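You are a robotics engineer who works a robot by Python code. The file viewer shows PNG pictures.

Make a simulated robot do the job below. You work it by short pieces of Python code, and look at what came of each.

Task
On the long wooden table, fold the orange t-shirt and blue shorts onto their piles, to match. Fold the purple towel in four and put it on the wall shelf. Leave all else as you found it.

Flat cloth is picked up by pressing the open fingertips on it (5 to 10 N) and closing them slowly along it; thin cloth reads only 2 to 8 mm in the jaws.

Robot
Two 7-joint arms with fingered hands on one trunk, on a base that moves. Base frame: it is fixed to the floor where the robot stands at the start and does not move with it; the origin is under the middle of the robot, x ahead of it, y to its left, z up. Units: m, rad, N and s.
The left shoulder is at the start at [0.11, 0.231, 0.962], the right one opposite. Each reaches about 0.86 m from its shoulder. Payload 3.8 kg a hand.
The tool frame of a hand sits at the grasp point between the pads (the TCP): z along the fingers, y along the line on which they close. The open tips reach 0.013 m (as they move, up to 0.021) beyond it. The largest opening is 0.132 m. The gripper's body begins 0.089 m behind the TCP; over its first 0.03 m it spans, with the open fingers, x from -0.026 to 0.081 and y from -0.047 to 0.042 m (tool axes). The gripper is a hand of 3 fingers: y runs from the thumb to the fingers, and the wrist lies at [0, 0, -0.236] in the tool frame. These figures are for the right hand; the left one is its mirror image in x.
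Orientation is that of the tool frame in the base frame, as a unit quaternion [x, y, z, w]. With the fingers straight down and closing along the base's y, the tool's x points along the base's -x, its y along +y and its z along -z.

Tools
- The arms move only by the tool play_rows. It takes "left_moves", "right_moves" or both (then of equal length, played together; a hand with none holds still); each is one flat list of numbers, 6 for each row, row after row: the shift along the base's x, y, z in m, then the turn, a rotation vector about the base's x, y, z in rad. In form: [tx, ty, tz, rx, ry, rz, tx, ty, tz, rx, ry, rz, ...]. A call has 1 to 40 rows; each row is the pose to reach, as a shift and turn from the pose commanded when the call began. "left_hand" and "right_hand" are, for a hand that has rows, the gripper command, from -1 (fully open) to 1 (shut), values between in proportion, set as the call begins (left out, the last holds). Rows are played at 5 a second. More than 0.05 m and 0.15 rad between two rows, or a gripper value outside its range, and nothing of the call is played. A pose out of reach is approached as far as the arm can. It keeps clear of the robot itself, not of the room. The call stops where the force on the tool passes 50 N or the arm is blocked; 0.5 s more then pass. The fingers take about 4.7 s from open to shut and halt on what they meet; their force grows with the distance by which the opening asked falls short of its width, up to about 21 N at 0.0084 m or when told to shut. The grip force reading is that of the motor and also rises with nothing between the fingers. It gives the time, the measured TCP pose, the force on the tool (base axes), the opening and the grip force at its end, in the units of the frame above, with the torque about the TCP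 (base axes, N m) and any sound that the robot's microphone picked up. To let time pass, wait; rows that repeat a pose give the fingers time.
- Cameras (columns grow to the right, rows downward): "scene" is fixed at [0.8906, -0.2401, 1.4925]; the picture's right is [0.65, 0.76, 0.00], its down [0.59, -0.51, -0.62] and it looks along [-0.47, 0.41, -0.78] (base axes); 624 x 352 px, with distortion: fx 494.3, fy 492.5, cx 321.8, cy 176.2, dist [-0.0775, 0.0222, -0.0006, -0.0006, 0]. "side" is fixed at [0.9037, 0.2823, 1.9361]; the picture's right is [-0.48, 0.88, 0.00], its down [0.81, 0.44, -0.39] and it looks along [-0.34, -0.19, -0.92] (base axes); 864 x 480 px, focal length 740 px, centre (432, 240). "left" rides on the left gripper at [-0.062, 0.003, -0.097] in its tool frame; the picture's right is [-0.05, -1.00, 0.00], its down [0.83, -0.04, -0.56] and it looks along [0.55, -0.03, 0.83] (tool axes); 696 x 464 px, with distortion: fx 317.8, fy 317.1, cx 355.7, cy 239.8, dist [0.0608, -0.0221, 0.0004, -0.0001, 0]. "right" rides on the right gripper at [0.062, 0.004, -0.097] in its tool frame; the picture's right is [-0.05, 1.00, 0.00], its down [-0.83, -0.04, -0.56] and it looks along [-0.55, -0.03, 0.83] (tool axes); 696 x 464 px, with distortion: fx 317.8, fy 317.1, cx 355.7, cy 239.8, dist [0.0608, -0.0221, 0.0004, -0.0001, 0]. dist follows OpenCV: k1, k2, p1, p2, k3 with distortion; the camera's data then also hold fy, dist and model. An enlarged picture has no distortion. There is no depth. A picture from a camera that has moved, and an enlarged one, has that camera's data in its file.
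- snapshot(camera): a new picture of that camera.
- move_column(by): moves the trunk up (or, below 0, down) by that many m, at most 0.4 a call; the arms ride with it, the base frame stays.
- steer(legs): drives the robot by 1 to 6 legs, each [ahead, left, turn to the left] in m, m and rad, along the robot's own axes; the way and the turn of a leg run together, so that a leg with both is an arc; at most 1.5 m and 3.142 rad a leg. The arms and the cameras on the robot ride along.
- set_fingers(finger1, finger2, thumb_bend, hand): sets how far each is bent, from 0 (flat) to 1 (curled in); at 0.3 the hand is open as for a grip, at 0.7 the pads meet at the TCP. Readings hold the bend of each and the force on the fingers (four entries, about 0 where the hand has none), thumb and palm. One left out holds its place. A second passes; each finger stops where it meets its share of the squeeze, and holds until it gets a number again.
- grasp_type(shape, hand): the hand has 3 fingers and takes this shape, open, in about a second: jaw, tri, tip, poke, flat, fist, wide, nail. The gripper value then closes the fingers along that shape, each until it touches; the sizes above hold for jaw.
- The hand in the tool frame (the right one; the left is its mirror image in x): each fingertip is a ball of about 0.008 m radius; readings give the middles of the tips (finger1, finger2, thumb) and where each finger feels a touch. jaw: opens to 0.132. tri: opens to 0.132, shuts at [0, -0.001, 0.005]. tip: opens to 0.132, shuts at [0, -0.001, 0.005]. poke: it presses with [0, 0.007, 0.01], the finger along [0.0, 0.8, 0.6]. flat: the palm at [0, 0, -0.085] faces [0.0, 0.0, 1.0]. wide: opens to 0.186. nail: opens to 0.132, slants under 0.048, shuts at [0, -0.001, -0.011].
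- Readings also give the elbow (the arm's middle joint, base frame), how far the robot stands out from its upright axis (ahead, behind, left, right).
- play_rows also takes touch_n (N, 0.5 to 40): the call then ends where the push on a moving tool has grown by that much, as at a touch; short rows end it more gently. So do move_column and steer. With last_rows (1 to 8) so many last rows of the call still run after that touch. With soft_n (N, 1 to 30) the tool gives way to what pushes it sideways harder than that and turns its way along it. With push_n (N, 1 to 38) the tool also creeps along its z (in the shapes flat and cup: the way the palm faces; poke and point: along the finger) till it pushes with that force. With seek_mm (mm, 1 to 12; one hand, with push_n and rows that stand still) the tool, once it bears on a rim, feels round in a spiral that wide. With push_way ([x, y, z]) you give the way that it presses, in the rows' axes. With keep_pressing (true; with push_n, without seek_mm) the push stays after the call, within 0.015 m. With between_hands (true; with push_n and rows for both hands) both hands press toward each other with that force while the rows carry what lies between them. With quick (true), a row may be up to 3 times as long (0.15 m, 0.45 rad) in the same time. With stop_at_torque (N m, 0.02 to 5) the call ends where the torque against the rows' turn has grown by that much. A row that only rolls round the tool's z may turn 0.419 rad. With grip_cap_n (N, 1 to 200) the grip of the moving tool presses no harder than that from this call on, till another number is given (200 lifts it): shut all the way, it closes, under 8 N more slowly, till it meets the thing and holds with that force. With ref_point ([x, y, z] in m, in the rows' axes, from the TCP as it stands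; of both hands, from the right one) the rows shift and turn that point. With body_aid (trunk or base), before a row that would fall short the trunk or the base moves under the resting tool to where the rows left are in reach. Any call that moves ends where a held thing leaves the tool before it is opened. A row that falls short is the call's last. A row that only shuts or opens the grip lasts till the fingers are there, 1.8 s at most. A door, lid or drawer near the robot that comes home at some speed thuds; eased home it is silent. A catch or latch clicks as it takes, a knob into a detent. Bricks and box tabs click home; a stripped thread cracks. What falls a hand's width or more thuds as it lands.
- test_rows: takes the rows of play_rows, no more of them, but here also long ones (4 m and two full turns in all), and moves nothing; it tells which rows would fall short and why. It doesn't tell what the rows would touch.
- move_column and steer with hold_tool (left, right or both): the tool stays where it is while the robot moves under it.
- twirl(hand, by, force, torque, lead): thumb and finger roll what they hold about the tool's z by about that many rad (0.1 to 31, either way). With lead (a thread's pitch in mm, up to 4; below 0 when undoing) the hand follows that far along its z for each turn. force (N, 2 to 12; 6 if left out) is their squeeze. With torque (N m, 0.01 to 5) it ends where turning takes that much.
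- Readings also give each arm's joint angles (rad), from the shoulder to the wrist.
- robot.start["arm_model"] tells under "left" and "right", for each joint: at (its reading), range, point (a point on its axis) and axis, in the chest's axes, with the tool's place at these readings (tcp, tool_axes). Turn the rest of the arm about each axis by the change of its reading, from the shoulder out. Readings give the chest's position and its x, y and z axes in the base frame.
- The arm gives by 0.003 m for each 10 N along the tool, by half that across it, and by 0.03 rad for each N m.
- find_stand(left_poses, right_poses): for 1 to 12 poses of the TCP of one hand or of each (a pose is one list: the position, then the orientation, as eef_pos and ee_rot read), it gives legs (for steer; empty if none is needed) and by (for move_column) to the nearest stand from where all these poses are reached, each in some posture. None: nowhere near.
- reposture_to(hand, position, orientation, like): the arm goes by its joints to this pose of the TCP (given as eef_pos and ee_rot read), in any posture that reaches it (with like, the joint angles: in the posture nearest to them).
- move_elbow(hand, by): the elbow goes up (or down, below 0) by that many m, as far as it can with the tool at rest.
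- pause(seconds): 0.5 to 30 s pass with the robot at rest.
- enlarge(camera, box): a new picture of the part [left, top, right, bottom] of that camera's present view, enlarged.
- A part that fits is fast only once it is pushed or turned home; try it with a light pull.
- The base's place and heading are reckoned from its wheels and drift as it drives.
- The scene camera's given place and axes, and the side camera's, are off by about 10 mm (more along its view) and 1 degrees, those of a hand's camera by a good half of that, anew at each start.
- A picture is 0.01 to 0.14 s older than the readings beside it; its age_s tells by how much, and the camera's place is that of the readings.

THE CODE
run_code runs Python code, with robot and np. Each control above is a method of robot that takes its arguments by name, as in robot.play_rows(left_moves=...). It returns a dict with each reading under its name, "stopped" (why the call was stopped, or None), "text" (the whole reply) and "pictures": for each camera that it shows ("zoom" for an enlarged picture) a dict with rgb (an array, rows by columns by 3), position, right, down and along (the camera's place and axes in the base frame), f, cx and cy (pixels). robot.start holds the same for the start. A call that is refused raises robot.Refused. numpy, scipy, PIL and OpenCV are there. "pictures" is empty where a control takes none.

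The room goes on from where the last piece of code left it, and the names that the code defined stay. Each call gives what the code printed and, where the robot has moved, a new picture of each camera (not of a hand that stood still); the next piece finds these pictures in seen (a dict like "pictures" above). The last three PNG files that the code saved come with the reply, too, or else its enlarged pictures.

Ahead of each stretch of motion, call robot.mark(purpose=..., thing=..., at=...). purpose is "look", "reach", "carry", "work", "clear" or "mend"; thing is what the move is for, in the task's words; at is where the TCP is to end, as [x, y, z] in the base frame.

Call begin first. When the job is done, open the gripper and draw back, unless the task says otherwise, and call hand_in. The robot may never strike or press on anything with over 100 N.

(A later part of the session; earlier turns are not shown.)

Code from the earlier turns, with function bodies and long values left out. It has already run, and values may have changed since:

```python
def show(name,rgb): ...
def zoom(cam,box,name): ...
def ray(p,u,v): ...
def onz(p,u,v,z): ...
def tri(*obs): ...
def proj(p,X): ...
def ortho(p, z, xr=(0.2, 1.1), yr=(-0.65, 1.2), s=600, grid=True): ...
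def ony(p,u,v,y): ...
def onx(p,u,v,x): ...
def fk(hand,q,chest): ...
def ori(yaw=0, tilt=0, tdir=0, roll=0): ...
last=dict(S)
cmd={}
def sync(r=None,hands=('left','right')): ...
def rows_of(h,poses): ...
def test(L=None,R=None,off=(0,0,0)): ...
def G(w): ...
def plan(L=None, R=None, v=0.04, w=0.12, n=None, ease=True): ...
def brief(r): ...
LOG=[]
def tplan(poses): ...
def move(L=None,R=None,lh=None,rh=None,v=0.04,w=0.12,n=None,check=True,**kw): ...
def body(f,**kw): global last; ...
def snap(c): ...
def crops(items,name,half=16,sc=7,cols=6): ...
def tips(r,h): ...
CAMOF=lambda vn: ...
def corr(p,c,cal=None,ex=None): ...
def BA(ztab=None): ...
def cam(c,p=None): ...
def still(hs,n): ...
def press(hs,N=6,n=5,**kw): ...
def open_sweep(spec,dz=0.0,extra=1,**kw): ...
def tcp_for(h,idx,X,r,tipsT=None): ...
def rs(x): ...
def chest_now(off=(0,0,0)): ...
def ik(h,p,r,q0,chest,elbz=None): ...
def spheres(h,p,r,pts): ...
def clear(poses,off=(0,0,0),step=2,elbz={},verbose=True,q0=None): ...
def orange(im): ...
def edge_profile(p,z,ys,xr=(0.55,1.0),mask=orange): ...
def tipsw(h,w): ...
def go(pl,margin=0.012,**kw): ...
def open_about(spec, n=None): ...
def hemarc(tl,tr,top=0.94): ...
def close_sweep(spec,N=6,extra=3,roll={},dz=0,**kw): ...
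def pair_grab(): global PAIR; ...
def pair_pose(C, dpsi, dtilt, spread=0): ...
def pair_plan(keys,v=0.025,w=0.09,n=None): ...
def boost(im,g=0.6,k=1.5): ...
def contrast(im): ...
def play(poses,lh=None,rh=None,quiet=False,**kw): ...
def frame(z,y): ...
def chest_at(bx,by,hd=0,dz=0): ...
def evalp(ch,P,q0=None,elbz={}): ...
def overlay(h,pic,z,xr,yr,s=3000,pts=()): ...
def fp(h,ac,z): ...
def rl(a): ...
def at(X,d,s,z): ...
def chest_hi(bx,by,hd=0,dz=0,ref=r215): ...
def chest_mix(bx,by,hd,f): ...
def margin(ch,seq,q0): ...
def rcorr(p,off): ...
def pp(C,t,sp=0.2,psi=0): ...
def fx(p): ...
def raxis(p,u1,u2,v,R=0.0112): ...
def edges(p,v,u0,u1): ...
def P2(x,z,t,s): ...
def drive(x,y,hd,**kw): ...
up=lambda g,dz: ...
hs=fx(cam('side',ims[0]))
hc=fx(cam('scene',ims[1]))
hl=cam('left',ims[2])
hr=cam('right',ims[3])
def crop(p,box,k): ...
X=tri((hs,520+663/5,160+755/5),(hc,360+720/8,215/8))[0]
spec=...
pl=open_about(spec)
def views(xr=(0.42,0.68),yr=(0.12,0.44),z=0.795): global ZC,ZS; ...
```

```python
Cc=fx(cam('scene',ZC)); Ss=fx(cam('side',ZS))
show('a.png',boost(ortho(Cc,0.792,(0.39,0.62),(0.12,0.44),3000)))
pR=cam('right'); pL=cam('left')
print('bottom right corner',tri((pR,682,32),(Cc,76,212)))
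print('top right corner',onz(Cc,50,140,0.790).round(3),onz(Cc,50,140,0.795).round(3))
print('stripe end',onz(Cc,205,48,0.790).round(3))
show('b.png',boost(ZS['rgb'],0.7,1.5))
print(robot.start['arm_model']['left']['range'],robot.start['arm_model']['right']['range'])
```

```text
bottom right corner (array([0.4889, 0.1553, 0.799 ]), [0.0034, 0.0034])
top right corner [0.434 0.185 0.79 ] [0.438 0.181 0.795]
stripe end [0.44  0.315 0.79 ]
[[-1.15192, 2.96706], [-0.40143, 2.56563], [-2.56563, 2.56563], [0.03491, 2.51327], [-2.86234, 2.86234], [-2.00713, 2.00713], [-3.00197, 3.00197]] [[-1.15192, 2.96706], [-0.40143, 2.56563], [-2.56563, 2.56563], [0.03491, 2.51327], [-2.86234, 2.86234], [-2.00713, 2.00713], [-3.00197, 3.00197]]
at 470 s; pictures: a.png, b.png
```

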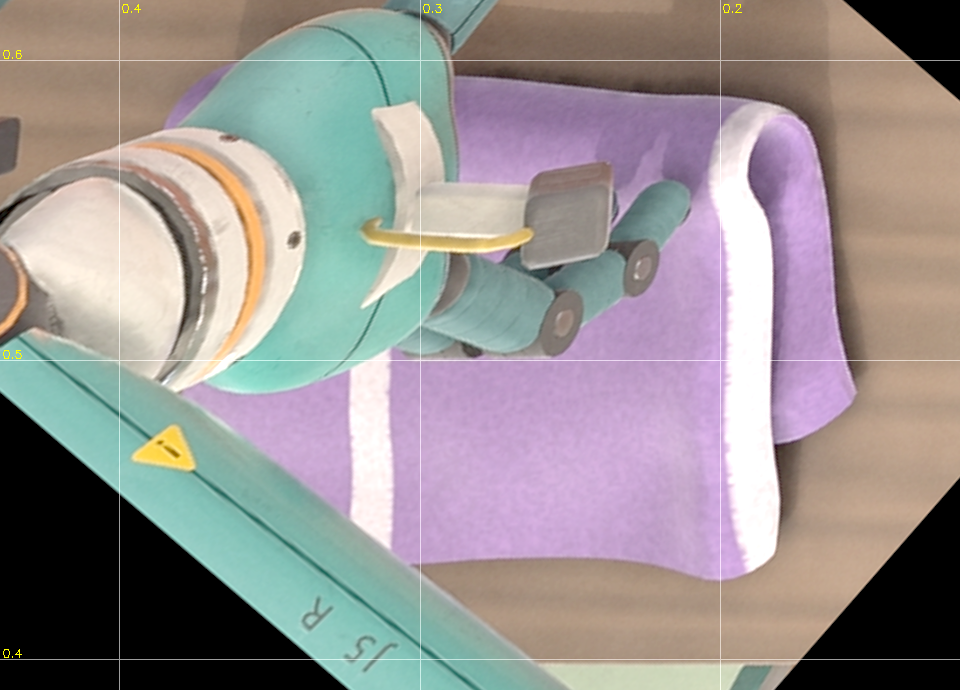

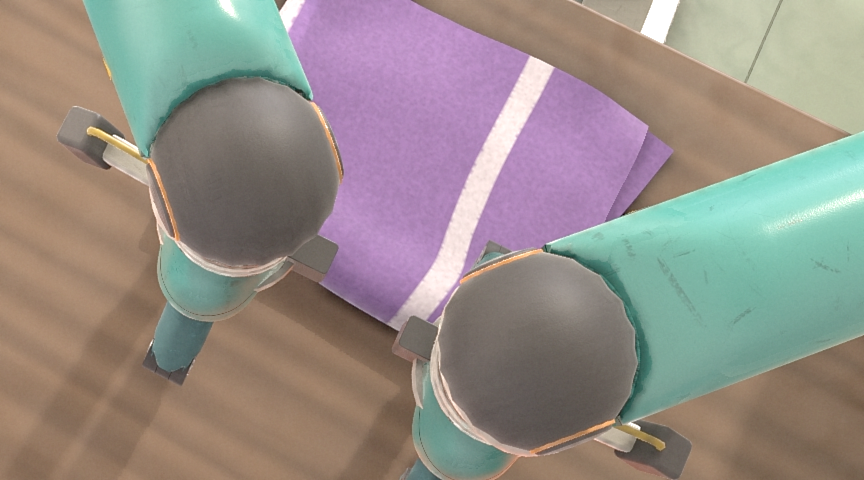

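```python
w=0.046
tL=tcp_for('left',[0,1],(0.441,0.350,0.808),ori(90,5),tipsw('left',w))
tR=tcp_for('right',[0,1],(0.435,0.213,0.814),ori(90,5),tipsw('right',w))
pl=plan(L=[((0.585,0.349,0.838),ori(90,-3)),((0.52,0.35,0.836),ori(90,3)),tL],R=[((0.573,0.211,0.84),ori(90,-3)),((0.512,0.212,0.839),ori(90,3)),tR],v=0.022)
robot.mark(purpose='mend',thing='purple towel',at=[0.469,0.28,0.815])
r=go(pl,lh=G(w),rh=G(w))
def views(xr=(0.39,0.65),yr=(0.12,0.44),z=0.791,sb=[310,90,490,200],db=[460,240,680,410]):
    a=overlay('left',cam('left',snap('left')),z,xr,yr,2300)
    b=overlay('right',cam('right',snap('right')),z+0.003,xr,yr,2300)
    show('a.png',np.hstack([a,b]))
    global ZS,ZC
    ZC=robot.enlarge(camera='scene',box=sb)['pictures']['zoom']
    ZS=robot.enlarge(camera='side',box=db)['pictures']['zoom']
    show('b.png',boost(ZC['rgb'],0.7,1.5)); show('c.png',boost(ortho(fx(cam('side',ZS)),z,xr,yr,3000)))
    print(tips(last,'left').round(4)); print(tips(last,'right').round(4))
views()
```

```text
{('arms',): (np.float64(0.043), 7, 'hand', 'hand')}
t 472.6 stopped: None
  left pos [0.4719, 0.3503, 0.8144] F [0.1, 0.0, -0.7] w 0.0454 ff 0.1 [0.1, 0.0, 0.0, 0.1, 0.0, 0.0] q [2.161, 0.958, -1.299, 1.901, -1.504, 1.574, 1.436] elb [0.3812, 0.6411, 1.0409]
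  right pos [0.4656, 0.2125, 0.8216] F [0.5, -0.2, -0.9] w 0.0457 ff 0.0 [0.1, 0.0, 0.0, 0.1, 0.1, 0.1] q [2.122, 0.983, -1.232, 1.932, 1.634, -1.625, -1.709] elb [0.375, -0.0762, 1.0341]
[[0.4418 0.3618 0.8072]
 [0.4423 0.338  0.8056]
 [0.5036 0.3501 0.8136]]
[[0.4342 0.2007 0.8137]
 [0.4351 0.2243 0.8137]
 [0.4984 0.2126 0.8207]]
at 473 s; pictures: scene, right, left, side, a.png, b.png, c.png
```

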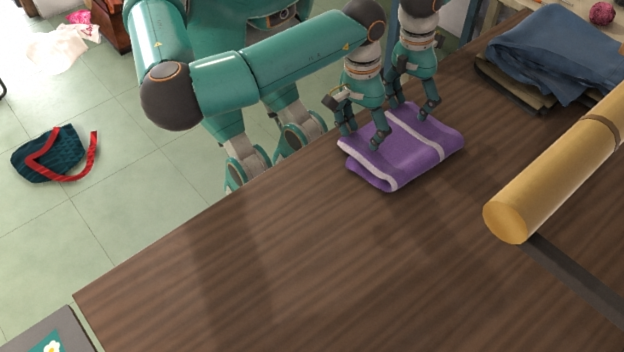

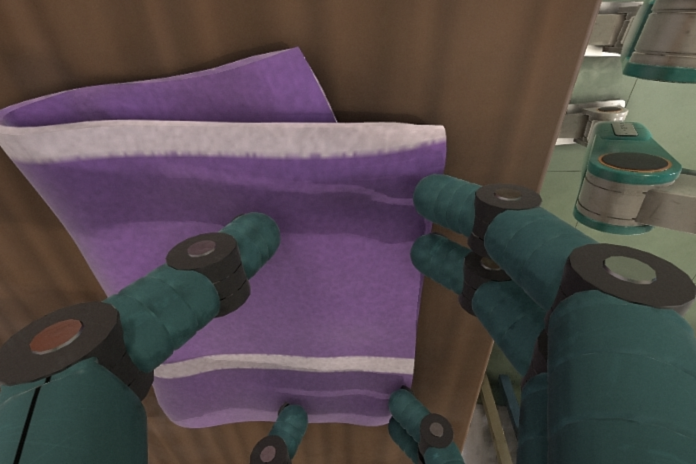

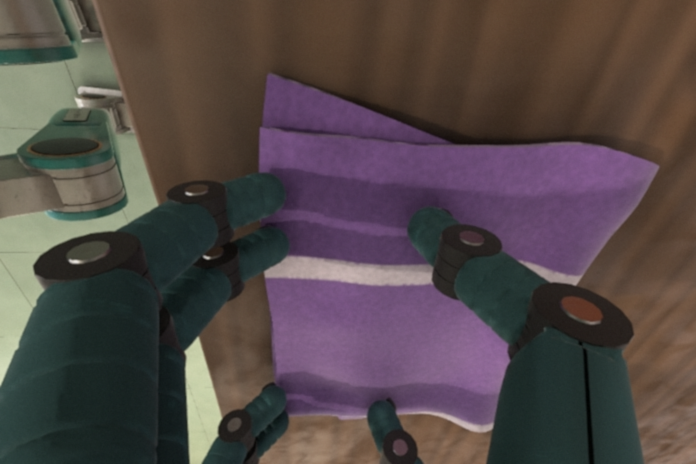

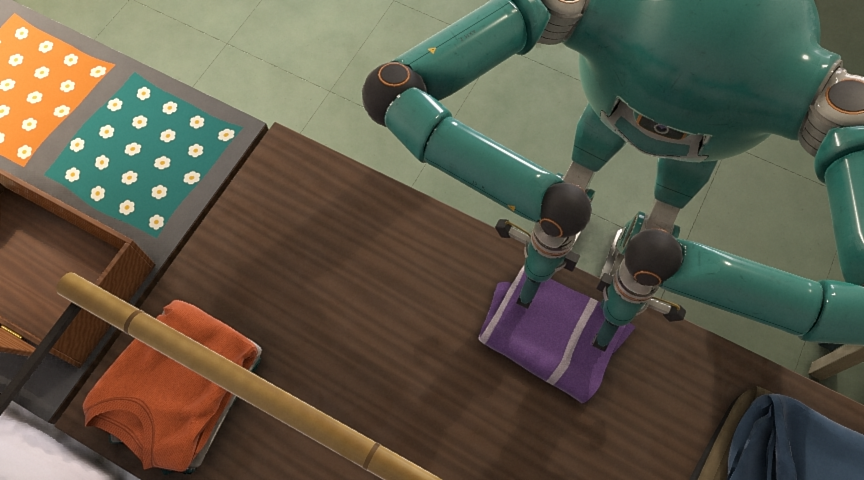

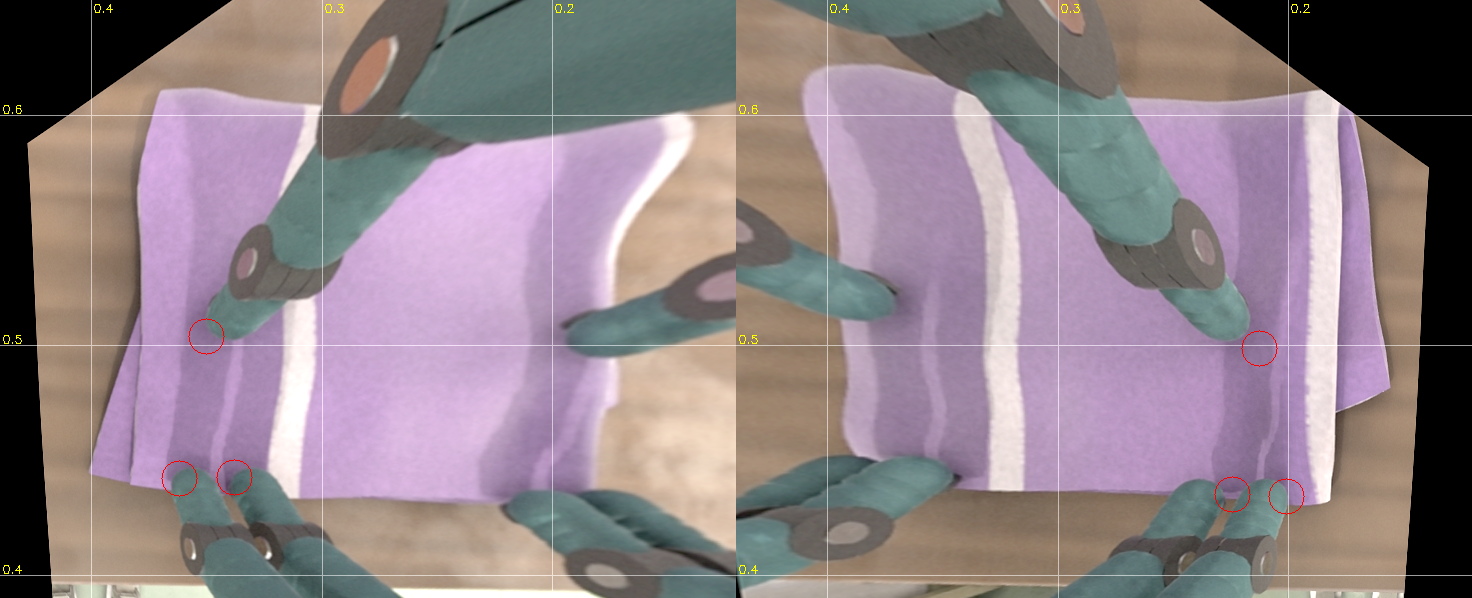

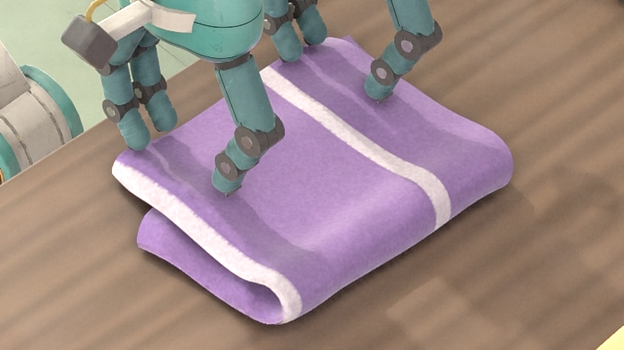

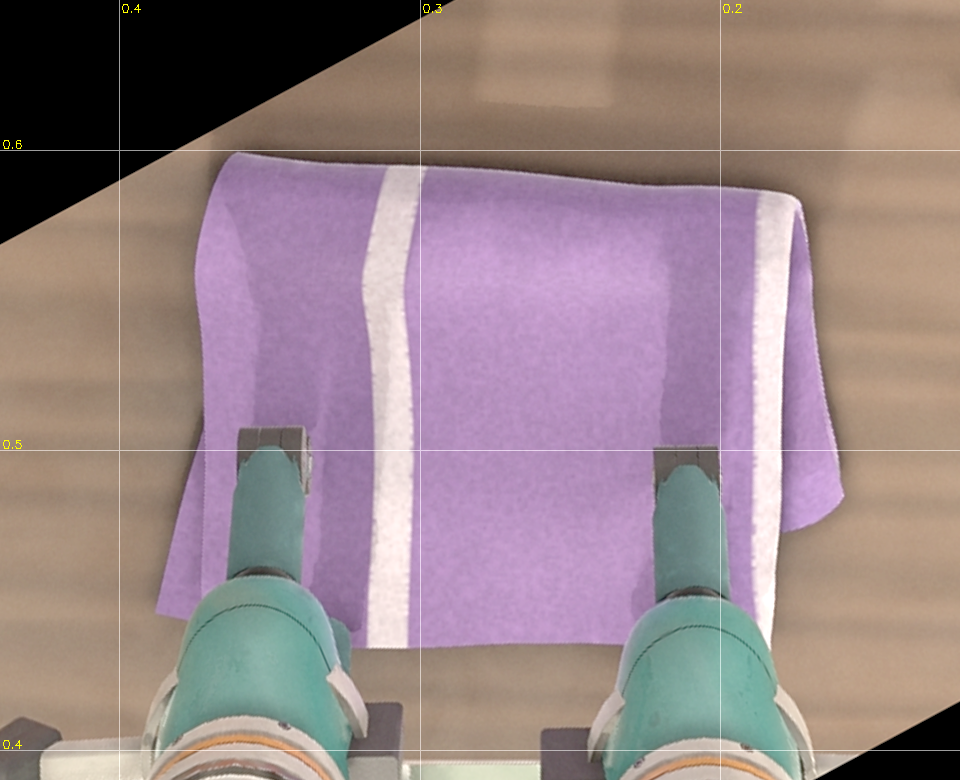

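```python
wL,wR=0.037,0.040
tL=tcp_for('left',[0,1],(0.4415,0.350,0.7965),ori(90,4.5),tipsw('left',wL))
tR=tcp_for('right',[0,1],(0.439,0.214,0.8005),ori(90,4.5),tipsw('right',wR))
robot.mark(purpose='mend',thing='purple towel',at=[0.467,0.28,0.80])
r=play(plan(L=[tL],R=[tR],n=4),lh=G(wL),rh=G(wR))
r=press(['left','right'],6,5)
print(r['left_finger forces'],r['right_finger forces'])
print(tips(last,'left').round(4)); print(tips(last,'right').round(4))
```

```text
t 473.9 stopped: None
  left pos [0.4679, 0.3503, 0.8034] F [0.0, 0.2, 3.1] w 0.0356 ff 0.1 [0.1, 0.0, 0.1, 0.0, 0.0, 0.1] q [2.138, 0.955, -1.309, 1.909, -1.517, 1.56, 1.443] elb [0.3812, 0.641, 1.0349]
  right pos [0.4663, 0.214, 0.8078] F [-0.5, 0.8, 2.0] w 0.0403 ff 0.0 [0.0, 0.1, 0.0, 0.0, 0.1, 0.0] q [2.11, 0.981, -1.264, 1.93, 1.62, -1.587, -1.714] elb [0.376, -0.077, 1.0311]
t 475.2 stopped: None
  left pos [0.4671, 0.3502, 0.8025] F [1.1, 0.4, 5.6] w 0.0374 ff 0.1 [0.1, 0.0, 0.0, 0.0, 0.0, 0.0] q [2.136, 0.955, -1.309, 1.913, -1.52, 1.559, 1.445] elb [0.3819, 0.642, 1.035]
  right pos [0.4662, 0.2138, 0.8058] F [-1.4, 0.8, 4.9] w 0.0403 ff 0.1 [0.0, 0.0, 0.0, 0.0, 0.1, 0.0] q [2.105, 0.981, -1.264, 1.932, 1.616, -1.583, -1.714] elb [0.3759, -0.0768, 1.029]
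[0.1, 0.0, 0.0, 0.0, 0.0, 0.0] [0.0, 0.0, 0.0, 0.0, 0.1, 0.0]
[[0.4411 0.3617 0.7952]
 [0.4415 0.3381 0.7956]
 [0.4958 0.3508 0.8013]]
[[0.4397 0.2019 0.799 ]
 [0.4405 0.2251 0.7993]
 [0.4952 0.2138 0.8039]]
at 475 s; pictures: scene, right, left, side
```

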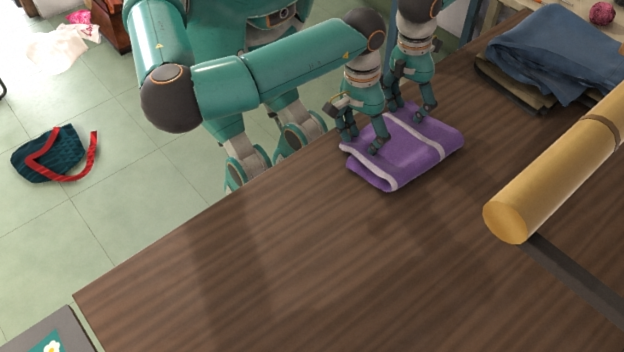

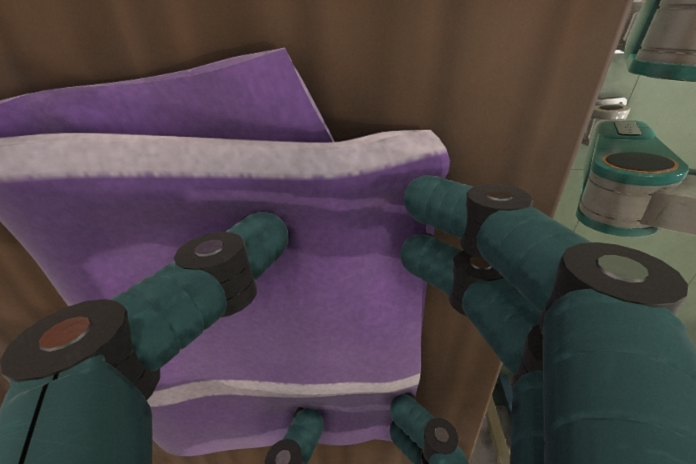

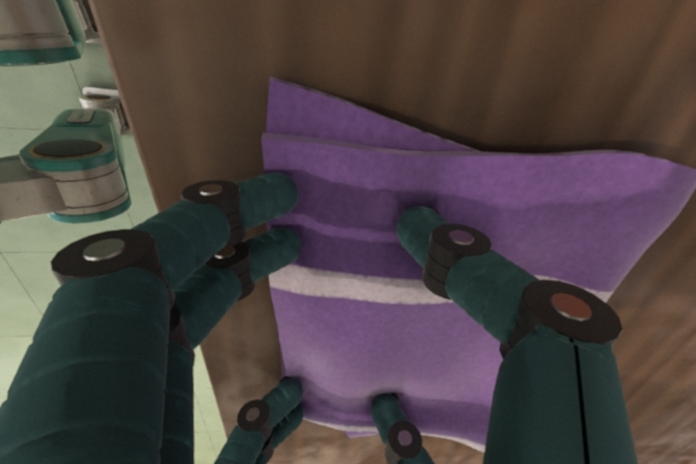

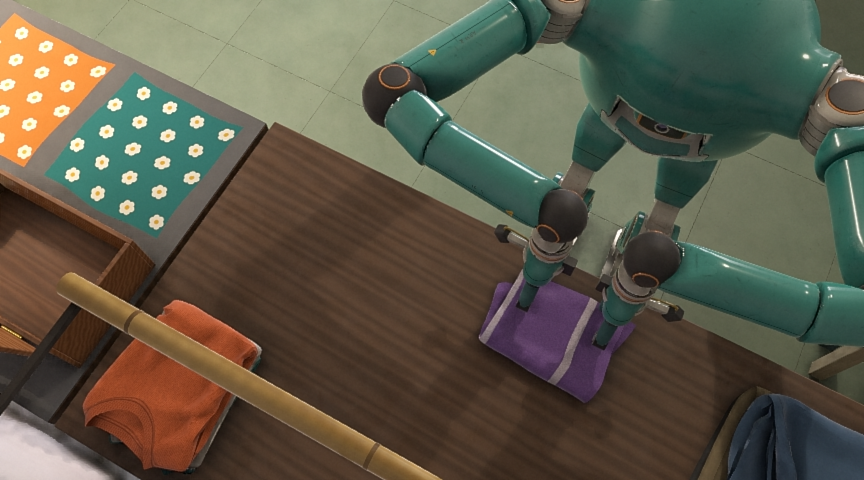

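```python
for h in('left','right'):
    a,b=LOG[-3],LOG[-1]
    dF=np.array(b[h+'_ft_force'])-a[h+'_ft_force']; dT=np.array(b[h+'_ft_torque'])-a[h+'_ft_torque']
    print(h,dF.round(2),dT.round(3),'centre of push x',round(-dT[1]/dF[2],4),'y',round(dT[0]/dF[2],4))
print(last['text'][:1500])
```

```text
left [1.  0.4 6.3] [0.   0.03 0.02] centre of push x -0.0048 y 0.0
right [-1.9  1.   5.8] [ 0.   -0.09 -0.02] centre of push x 0.0155 y 0.0
t: 475.2
left_eef_pos: [0.4671, 0.3502, 0.8025]
left_ee_rot: [0.708, -0.705, 0.028, -0.028]
left_ft_force: [1.1, 0.4, 5.6]
left_mean force: [0.7, 0.52, 4.38]
left_ft_torque: [-0.02, 0.06, 0.02]
left_gripper_width: 0.0374
left_finger_force: 0.1
left_shape: jaw
left_bend: [0.59, 0.59, 0.58]
left_finger forces: [0.1, 0.0, 0.0, 0.0, 0.0, 0.0]
left_fingertips: [[-0.0116, 0.0264, 0.0052], [0.012, 0.0261, 0.0049], [-0.0005, -0.0285, 0.0035]]
left_joint angles: [2.136, 0.955, -1.309, 1.913, -1.52, 1.559, 1.445]
left_elbow: [0.3819, 0.642, 1.035]
right_eef_pos: [0.4662, 0.2138, 0.8058]
right_ee_rot: [-0.705, 0.709, -0.027, 0.03]
right_ft_force: [-1.4, 0.8, 4.9]
right_mean force: [-0.71, 0.73, 3.76]
right_ft_torque: [0.02, -0.01, -0.04]
right_gripper_width: 0.0403
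right_finger_force: 0.1
right_shape: jaw
right_bend: [0.58, 0.58, 0.58]
right_finger forces: [0.0, 0.0, 0.0, 0.0, 0.1, 0.0]
right_fingertips: [[0.0121, 0.0269, 0.0046], [-0.0111, 0.0262, 0.0045], [-0.0002, -0.0288, 0.0042]]
right_joint angles: [2.105, 0.981, -1.264, 1.932, 1.616, -1.583, -1.714]
right_elbow: [0.3759, -0.0768, 1.029]
left joints allow a turn about the tool's z of: [4.363, -1.571]
right joints allow a turn about the tool's z of: [4.712, -1.222]
trunk travel left (down, up): [-0.286, 0.196]
robot x, y, heading: [-0.0216, 0.2922, -0.006]
stands out: [0.55, 0.29, 0.41, 0.42]
chest position: [0.0344, 0.2882, 0.9896]
chest axes: [[0.8363, -0.0029, -0.5483], [0.0034, 1.0, -0.0001], [0.5483, -0.0018, 0.8363]]
stops so
at 475 s; pictures: none, as the robot has not moved
```

```python
def sweep_thumb(spec,N=6,extra=3,cap=11,**kw):
    n=int(np.ceil(max(last[h+'_gripper_width'] for h in spec)/0.0056))+extra; poses={}
    for h,dzz in spec.items():
        w0=last[h+'_gripper_width']; p,r0=cmd[h]; X=p+r0.apply(tipsw(h,w0)[2]); L=[]
        for i in range(n):
            w=max(0.004,w0-0.0056*(i+1)); t=min(cap,np.degrees(np.arcsin((dzz-0.0012)/(w+0.0167))))
            L.append(tcp_for(h,2,X,ori(90,t),tipsw(h,w)))
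        poses[h]=L
    return play(poses,lh=1 if 'left' in spec else None,rh=1 if 'right' in spec else None,push_n=N,**kw)
r=sweep_thumb({'left':0.0060,'right':0.0058},grip_cap_n=16)
views()
```

```text
t 478.0 stopped: None
  left pos [0.4839, 0.3493, 0.8024] F [-0.5, -2.3, 4.1] w 0.0104 ff 15.8 [0.0, 0.1, 0.0, 0.0, 0.0, 0.1] q [2.14, 0.962, -1.323, 1.955, -1.635, 1.531, 1.473] elb [0.381, 0.6431, 1.0359]
  right pos [0.4835, 0.2139, 0.8065] F [-1.0, 1.7, 3.6] w 0.0086 ff 15.5 [0.0, 0.0, 0.0, 0.1, 0.0, 0.1] q [2.114, 0.983, -1.279, 1.96, 1.508, -1.566, -1.695] elb [0.3761, -0.077, 1.0308]
[[0.4782 0.3612 0.7965]
 [0.4748 0.3368 0.7974]
 [0.4981 0.3496 0.8022]]
[[0.4753 0.2027 0.8014]
 [0.4753 0.2263 0.7997]
 [0.496  0.214  0.8056]]
at 478 s; pictures: scene, right, left, side, a.png, b.png, c.png
```

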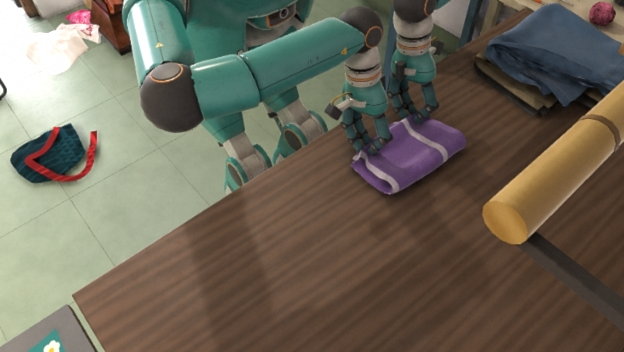

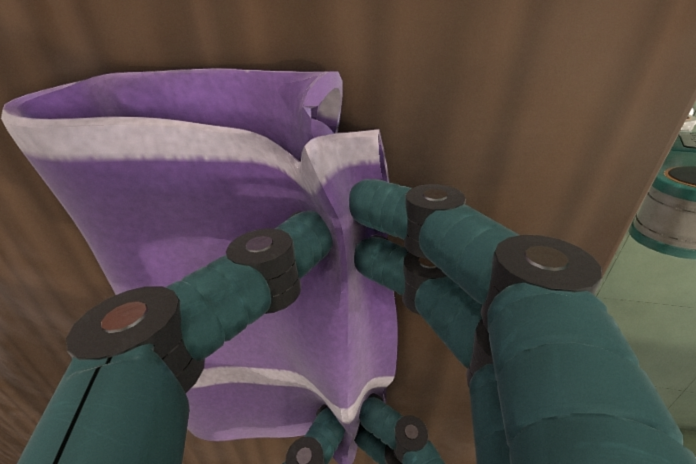

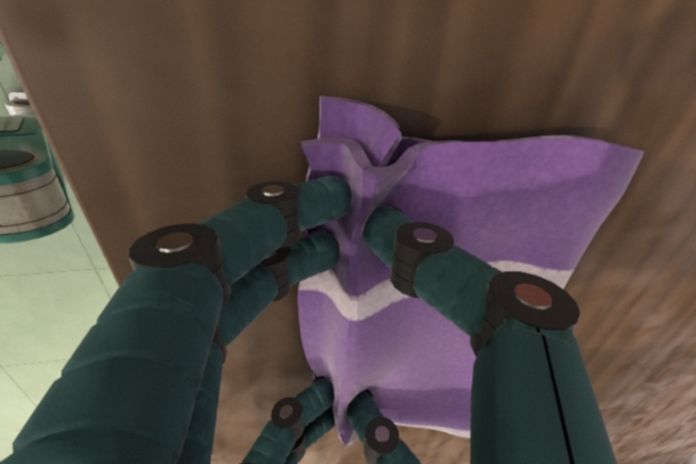

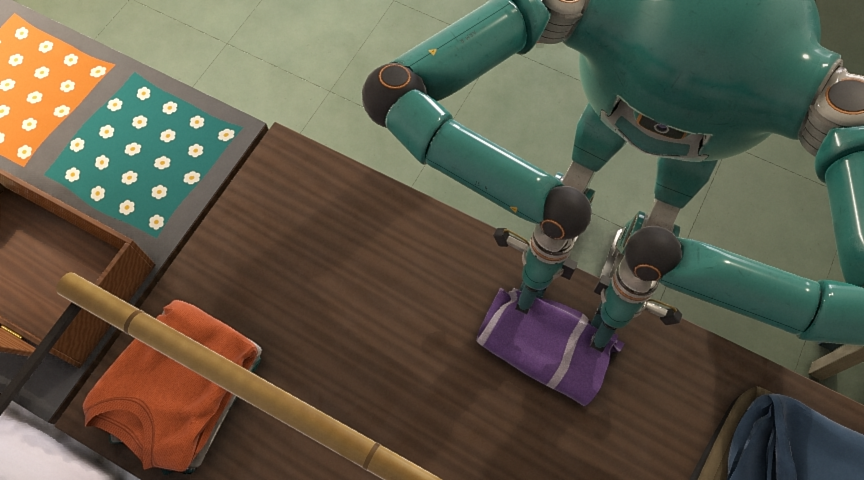

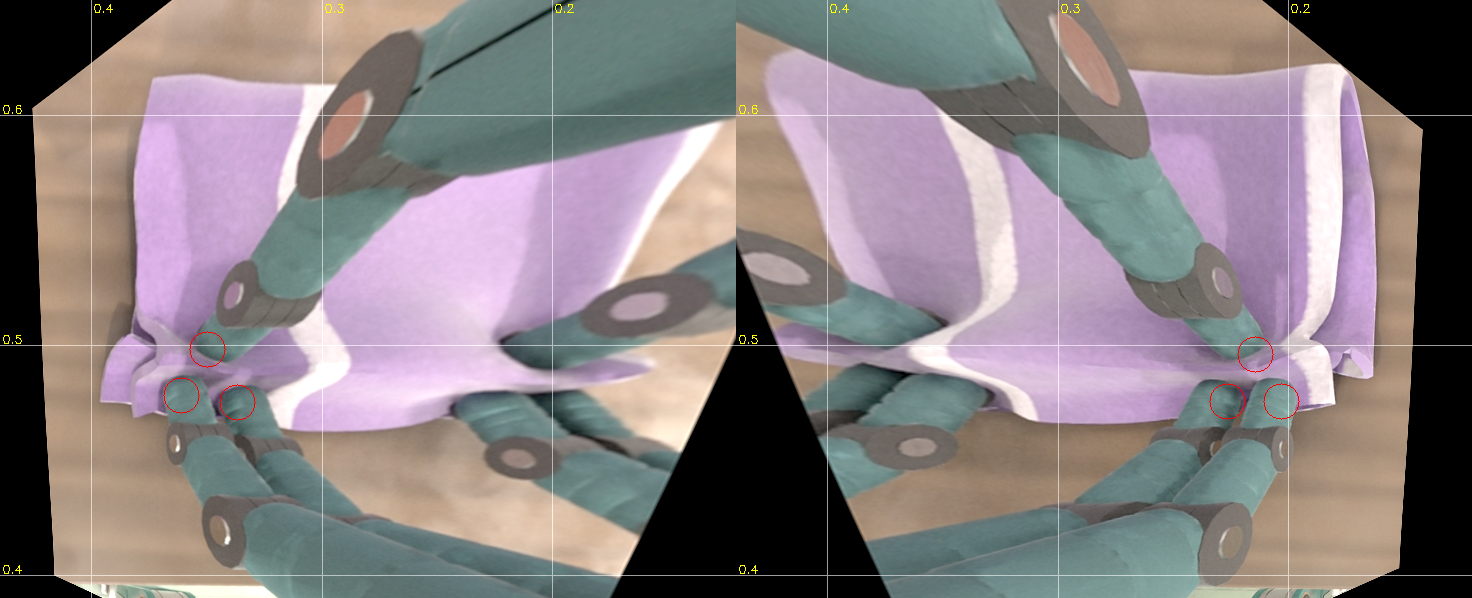

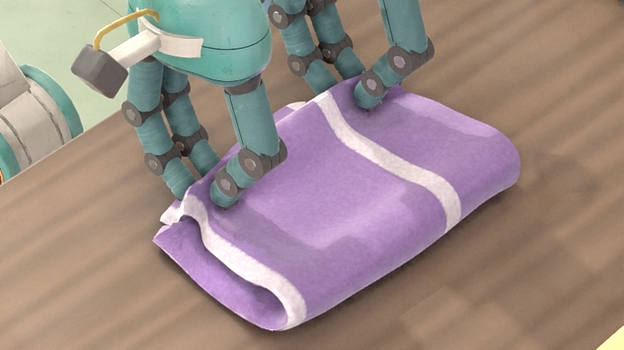

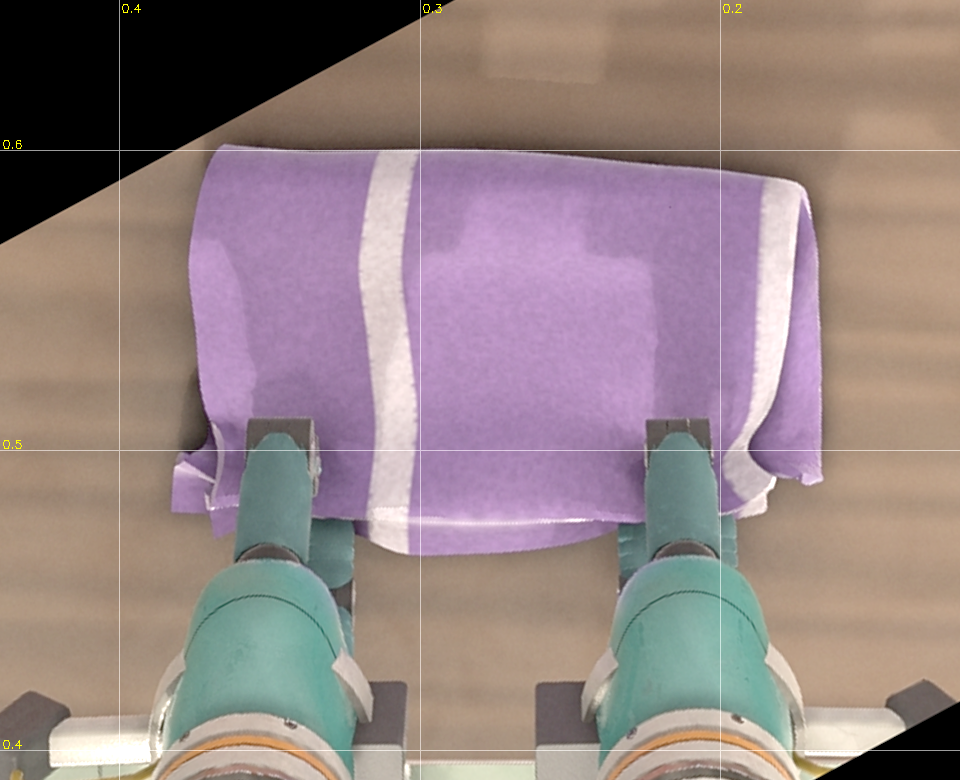

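```python
pair_grab(); C0=PAIR['C'].copy()
robot.mark(purpose='mend',thing='purple towel',at=[0.50,0.28,0.86])
pl=pair_plan([(C0,0,0,0),(C0+[0.002,0,0.025],0,0,-0.003),(C0+[0.012,0,0.055],0,0,-0.003)],v=0.015)
r=play(pl)
views()
```

```text
t 479.5 stopped: None
  left pos [0.4963, 0.3491, 0.8558] F [0.1, 0.0, -0.7] w 0.0104 ff 15.9 [0.0, 0.1, 0.0, 0.0, 0.0, 0.1] q [2.22, 0.962, -1.265, 1.869, -1.541, 1.613, 1.405] elb [0.379, 0.6381, 1.0598]
  right pos [0.4963, 0.2151, 0.8592] F [0.1, -0.1, -0.7] w 0.0076 ff 16.2 [0.0, 0.0, 0.0, 0.0, 0.0, 0.0] q [2.192, 0.977, -1.222, 1.873, 1.597, -1.648, -1.761] elb [0.3748, -0.0699, 1.0541]
[[0.4906 0.361  0.85  ]
 [0.4872 0.3366 0.8508]
 [0.5105 0.3494 0.8555]]
[[0.4882 0.2038 0.8542]
 [0.4882 0.2271 0.8522]
 [0.5088 0.2153 0.8583]]
at 480 s; pictures: scene, right, left, side, a.png, b.png, c.png
```

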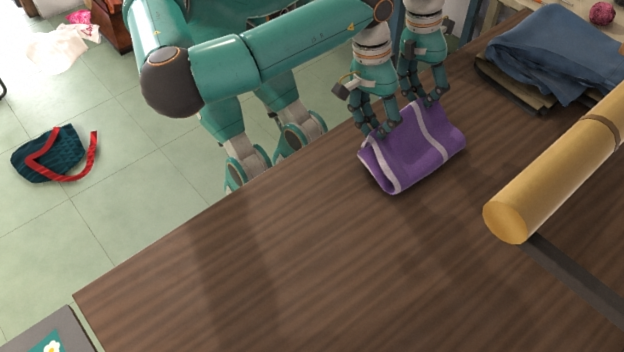

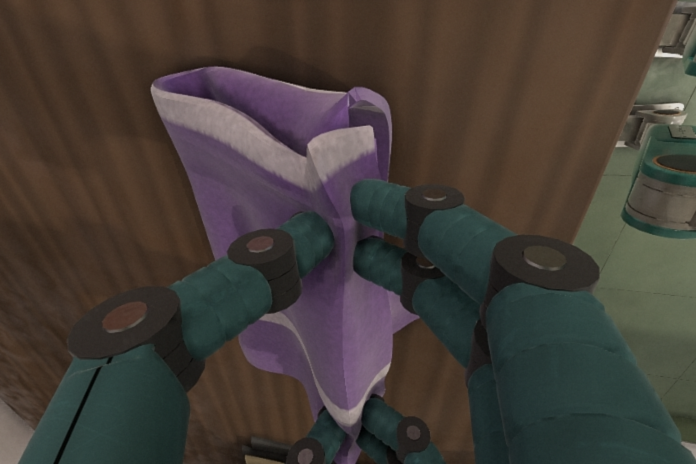

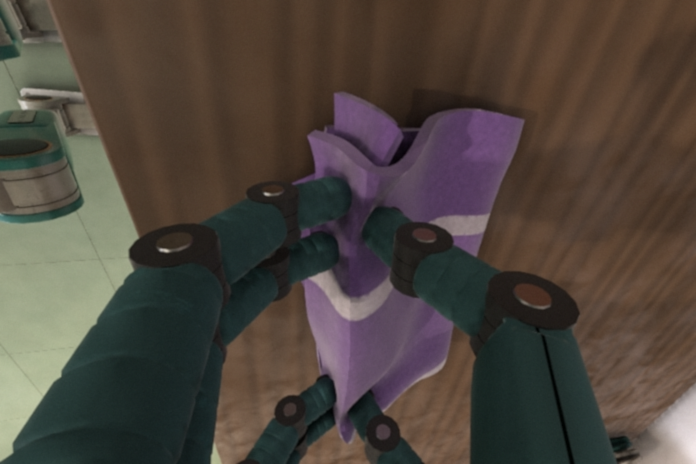

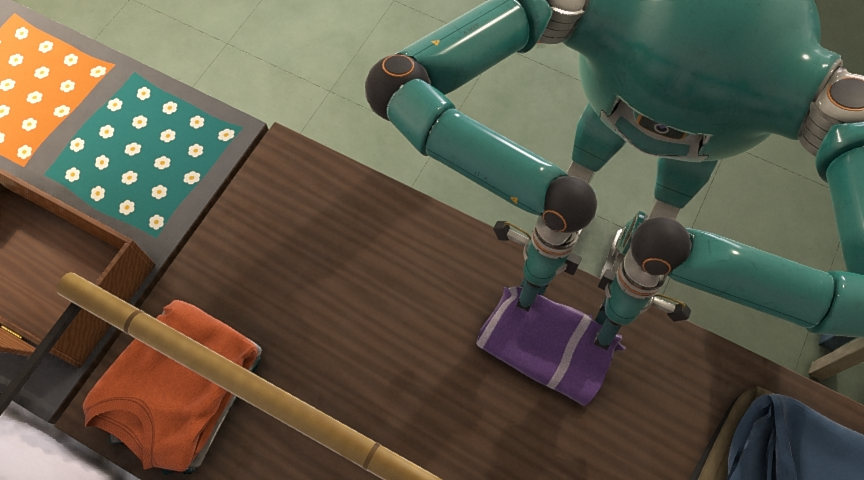

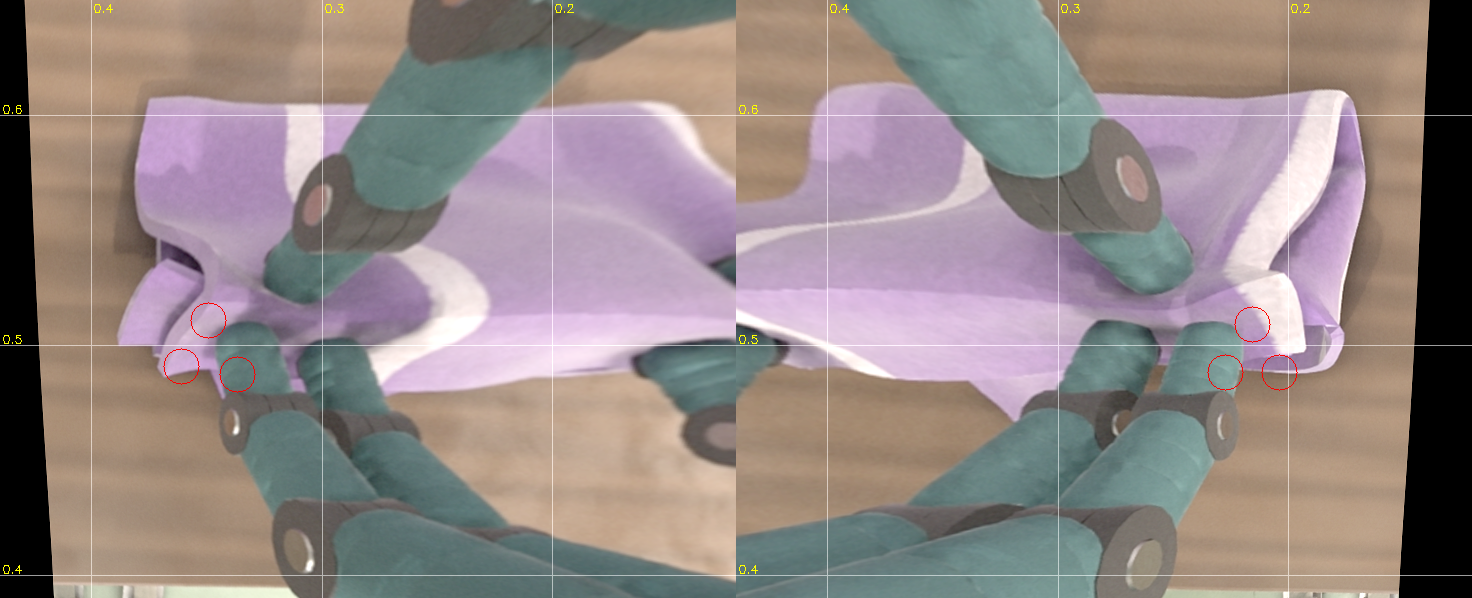

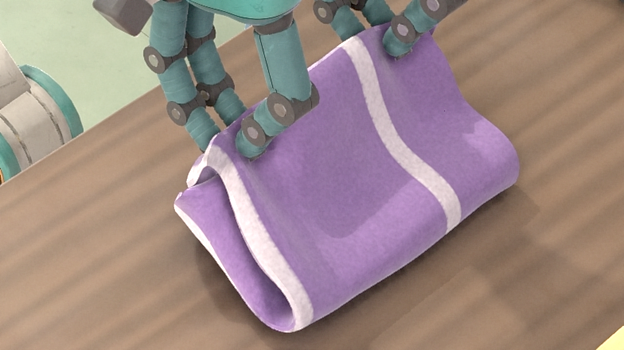

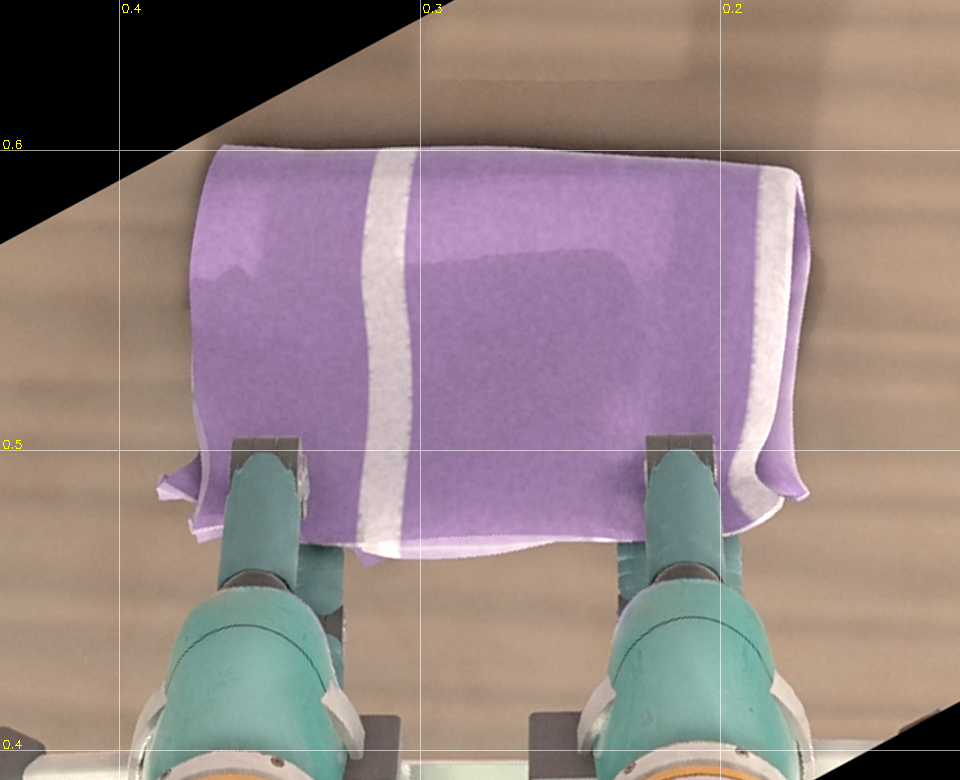

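```python
z1=zoom('right',[260,50,440,200],'a.png'); show('a.png',boost(z1['rgb'],0.7,1.8))
z2=zoom('scene',[345,115,405,165],'b.png'); show('b.png',boost(z2['rgb'],0.7,1.6))
z3=zoom('left',[270,70,470,230],'c.png'); show('c.png',boost(z3['rgb'],0.7,1.8))
```

```text
at 480 s; pictures: a.png, b.png, c.png
```

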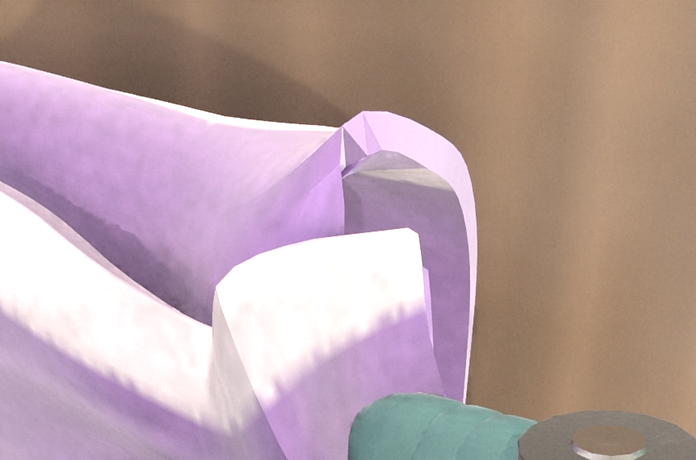

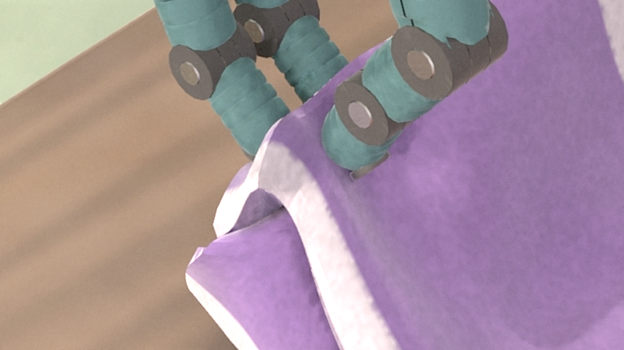

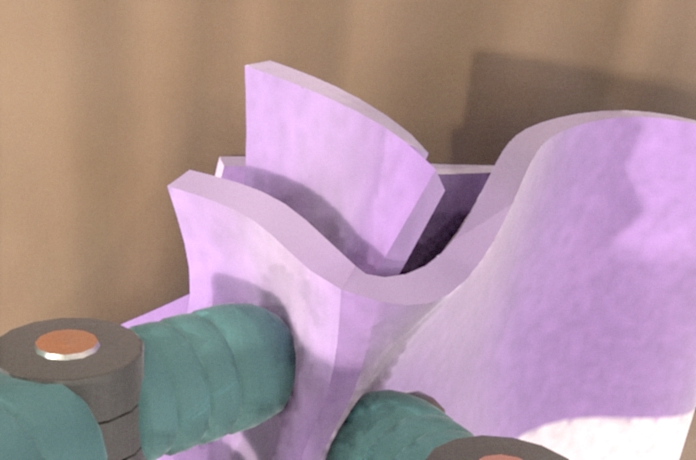

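```python
r=play(still(['right'],3),rh=G(0.0145))
z1=zoom('right',[220,30,480,250],'a.png'); show('a.png',boost(z1['rgb'],0.7,1.6))
z2=zoom('scene',[335,100,425,190],'b.png'); show('b.png',boost(z2['rgb'],0.7,1.6))
print(tips(last,'right').round(4))
```

```text
t 480.7 stopped: None
  left pos [0.4961, 0.3488, 0.8555] F [0.2, 0.1, -0.8] w 0.0104 ff 16.2 [0.0, 0.1, 0.0, 0.0, 0.0, 0.0] q [2.22, 0.962, -1.265, 1.871, -1.541, 1.613, 1.407] elb [0.379, 0.6381, 1.0598]
  right pos [0.4964, 0.2149, 0.8591] F [0.2, -0.3, -0.5] w 0.0148 ff 0.0 [0.1, 0.0, 0.0, 0.1, 0.1, 0.0] q [2.19, 0.977, -1.222, 1.874, 1.597, -1.648, -1.759] elb [0.3748, -0.0699, 1.0541]
[[0.4822 0.2029 0.8513]
 [0.4815 0.2266 0.8506]
 [0.5137 0.2157 0.8589]]
at 481 s; pictures: scene, right, side, a.png, b.png
```

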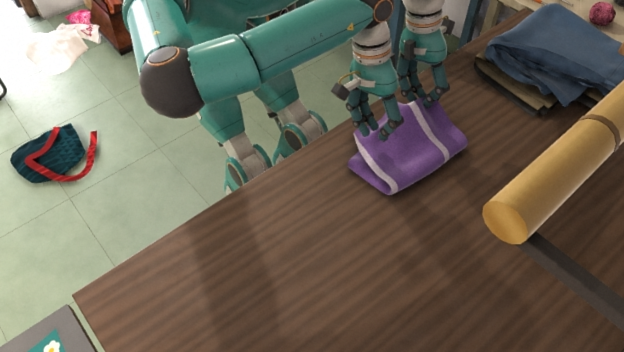

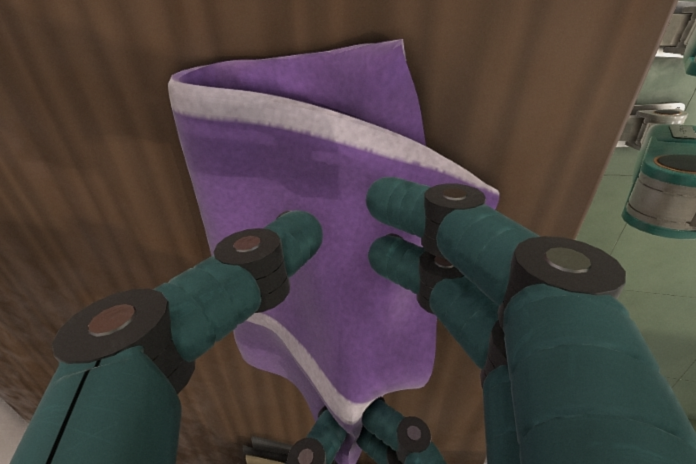

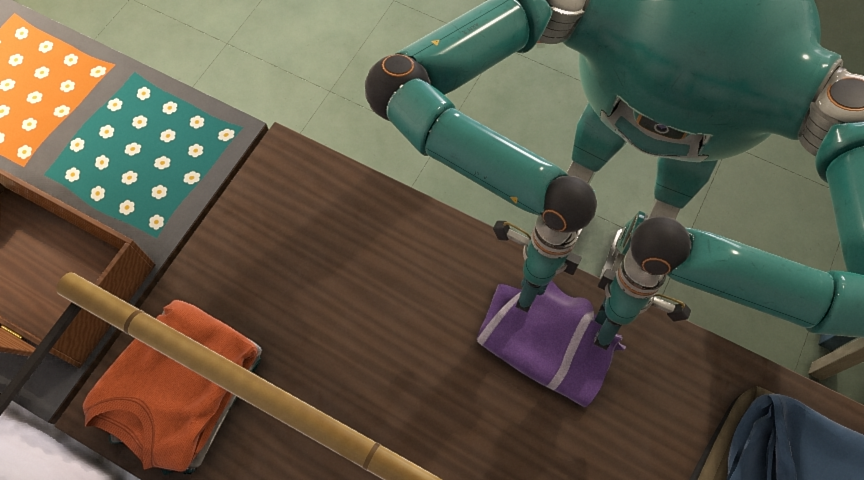

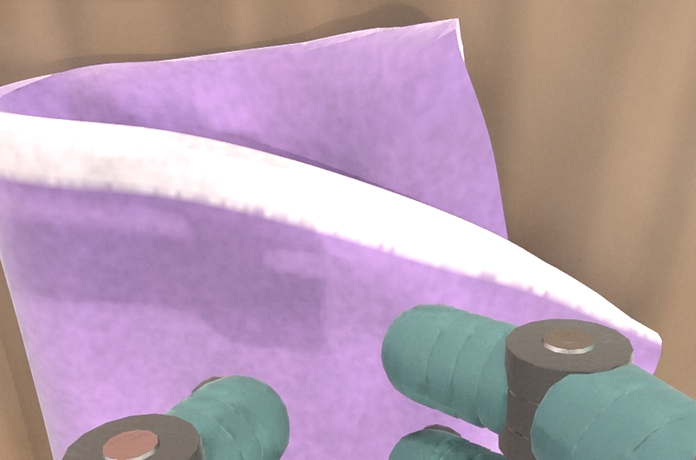

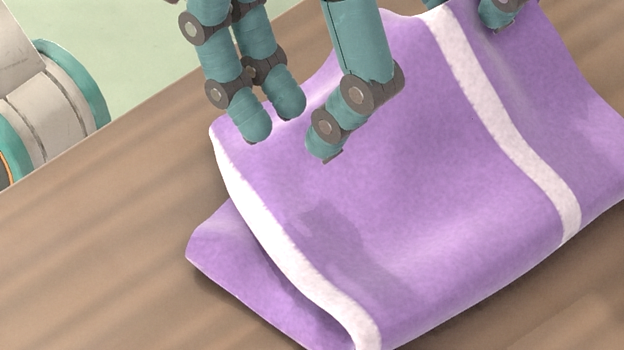

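```python
pR=cam('right',snap('right')); pL=cam('left',snap('left'))
ZC=robot.enlarge(camera='scene',box=[335,85,475,200])['pictures']['zoom']; ZS=robot.enlarge(camera='side',box=[465,270,645,415])['pictures']['zoom']
Cc=fx(cam('scene',ZC)); Ss=fx(cam('side',ZS))
print(tri((pR,499,193),(fx(cam('scene',z2)),212,128)))
print(tri((pR,403,40),(fx(cam('scene',z2)),186,255)))
show('a.png',boost(ZC['rgb'],0.7,1.6)); show('b.png',boost(ZS['rgb'],0.7,1.6)); show('c.png',boost(pL['rgb'],0.7,1.6))
```

```text
(array([0.4332, 0.2284, 0.7891]), [0.0012, 0.0012])
(array([0.4855, 0.1604, 0.7894]), [0.0019, 0.0019])
at 481 s; pictures: a.png, b.png, c.png
```

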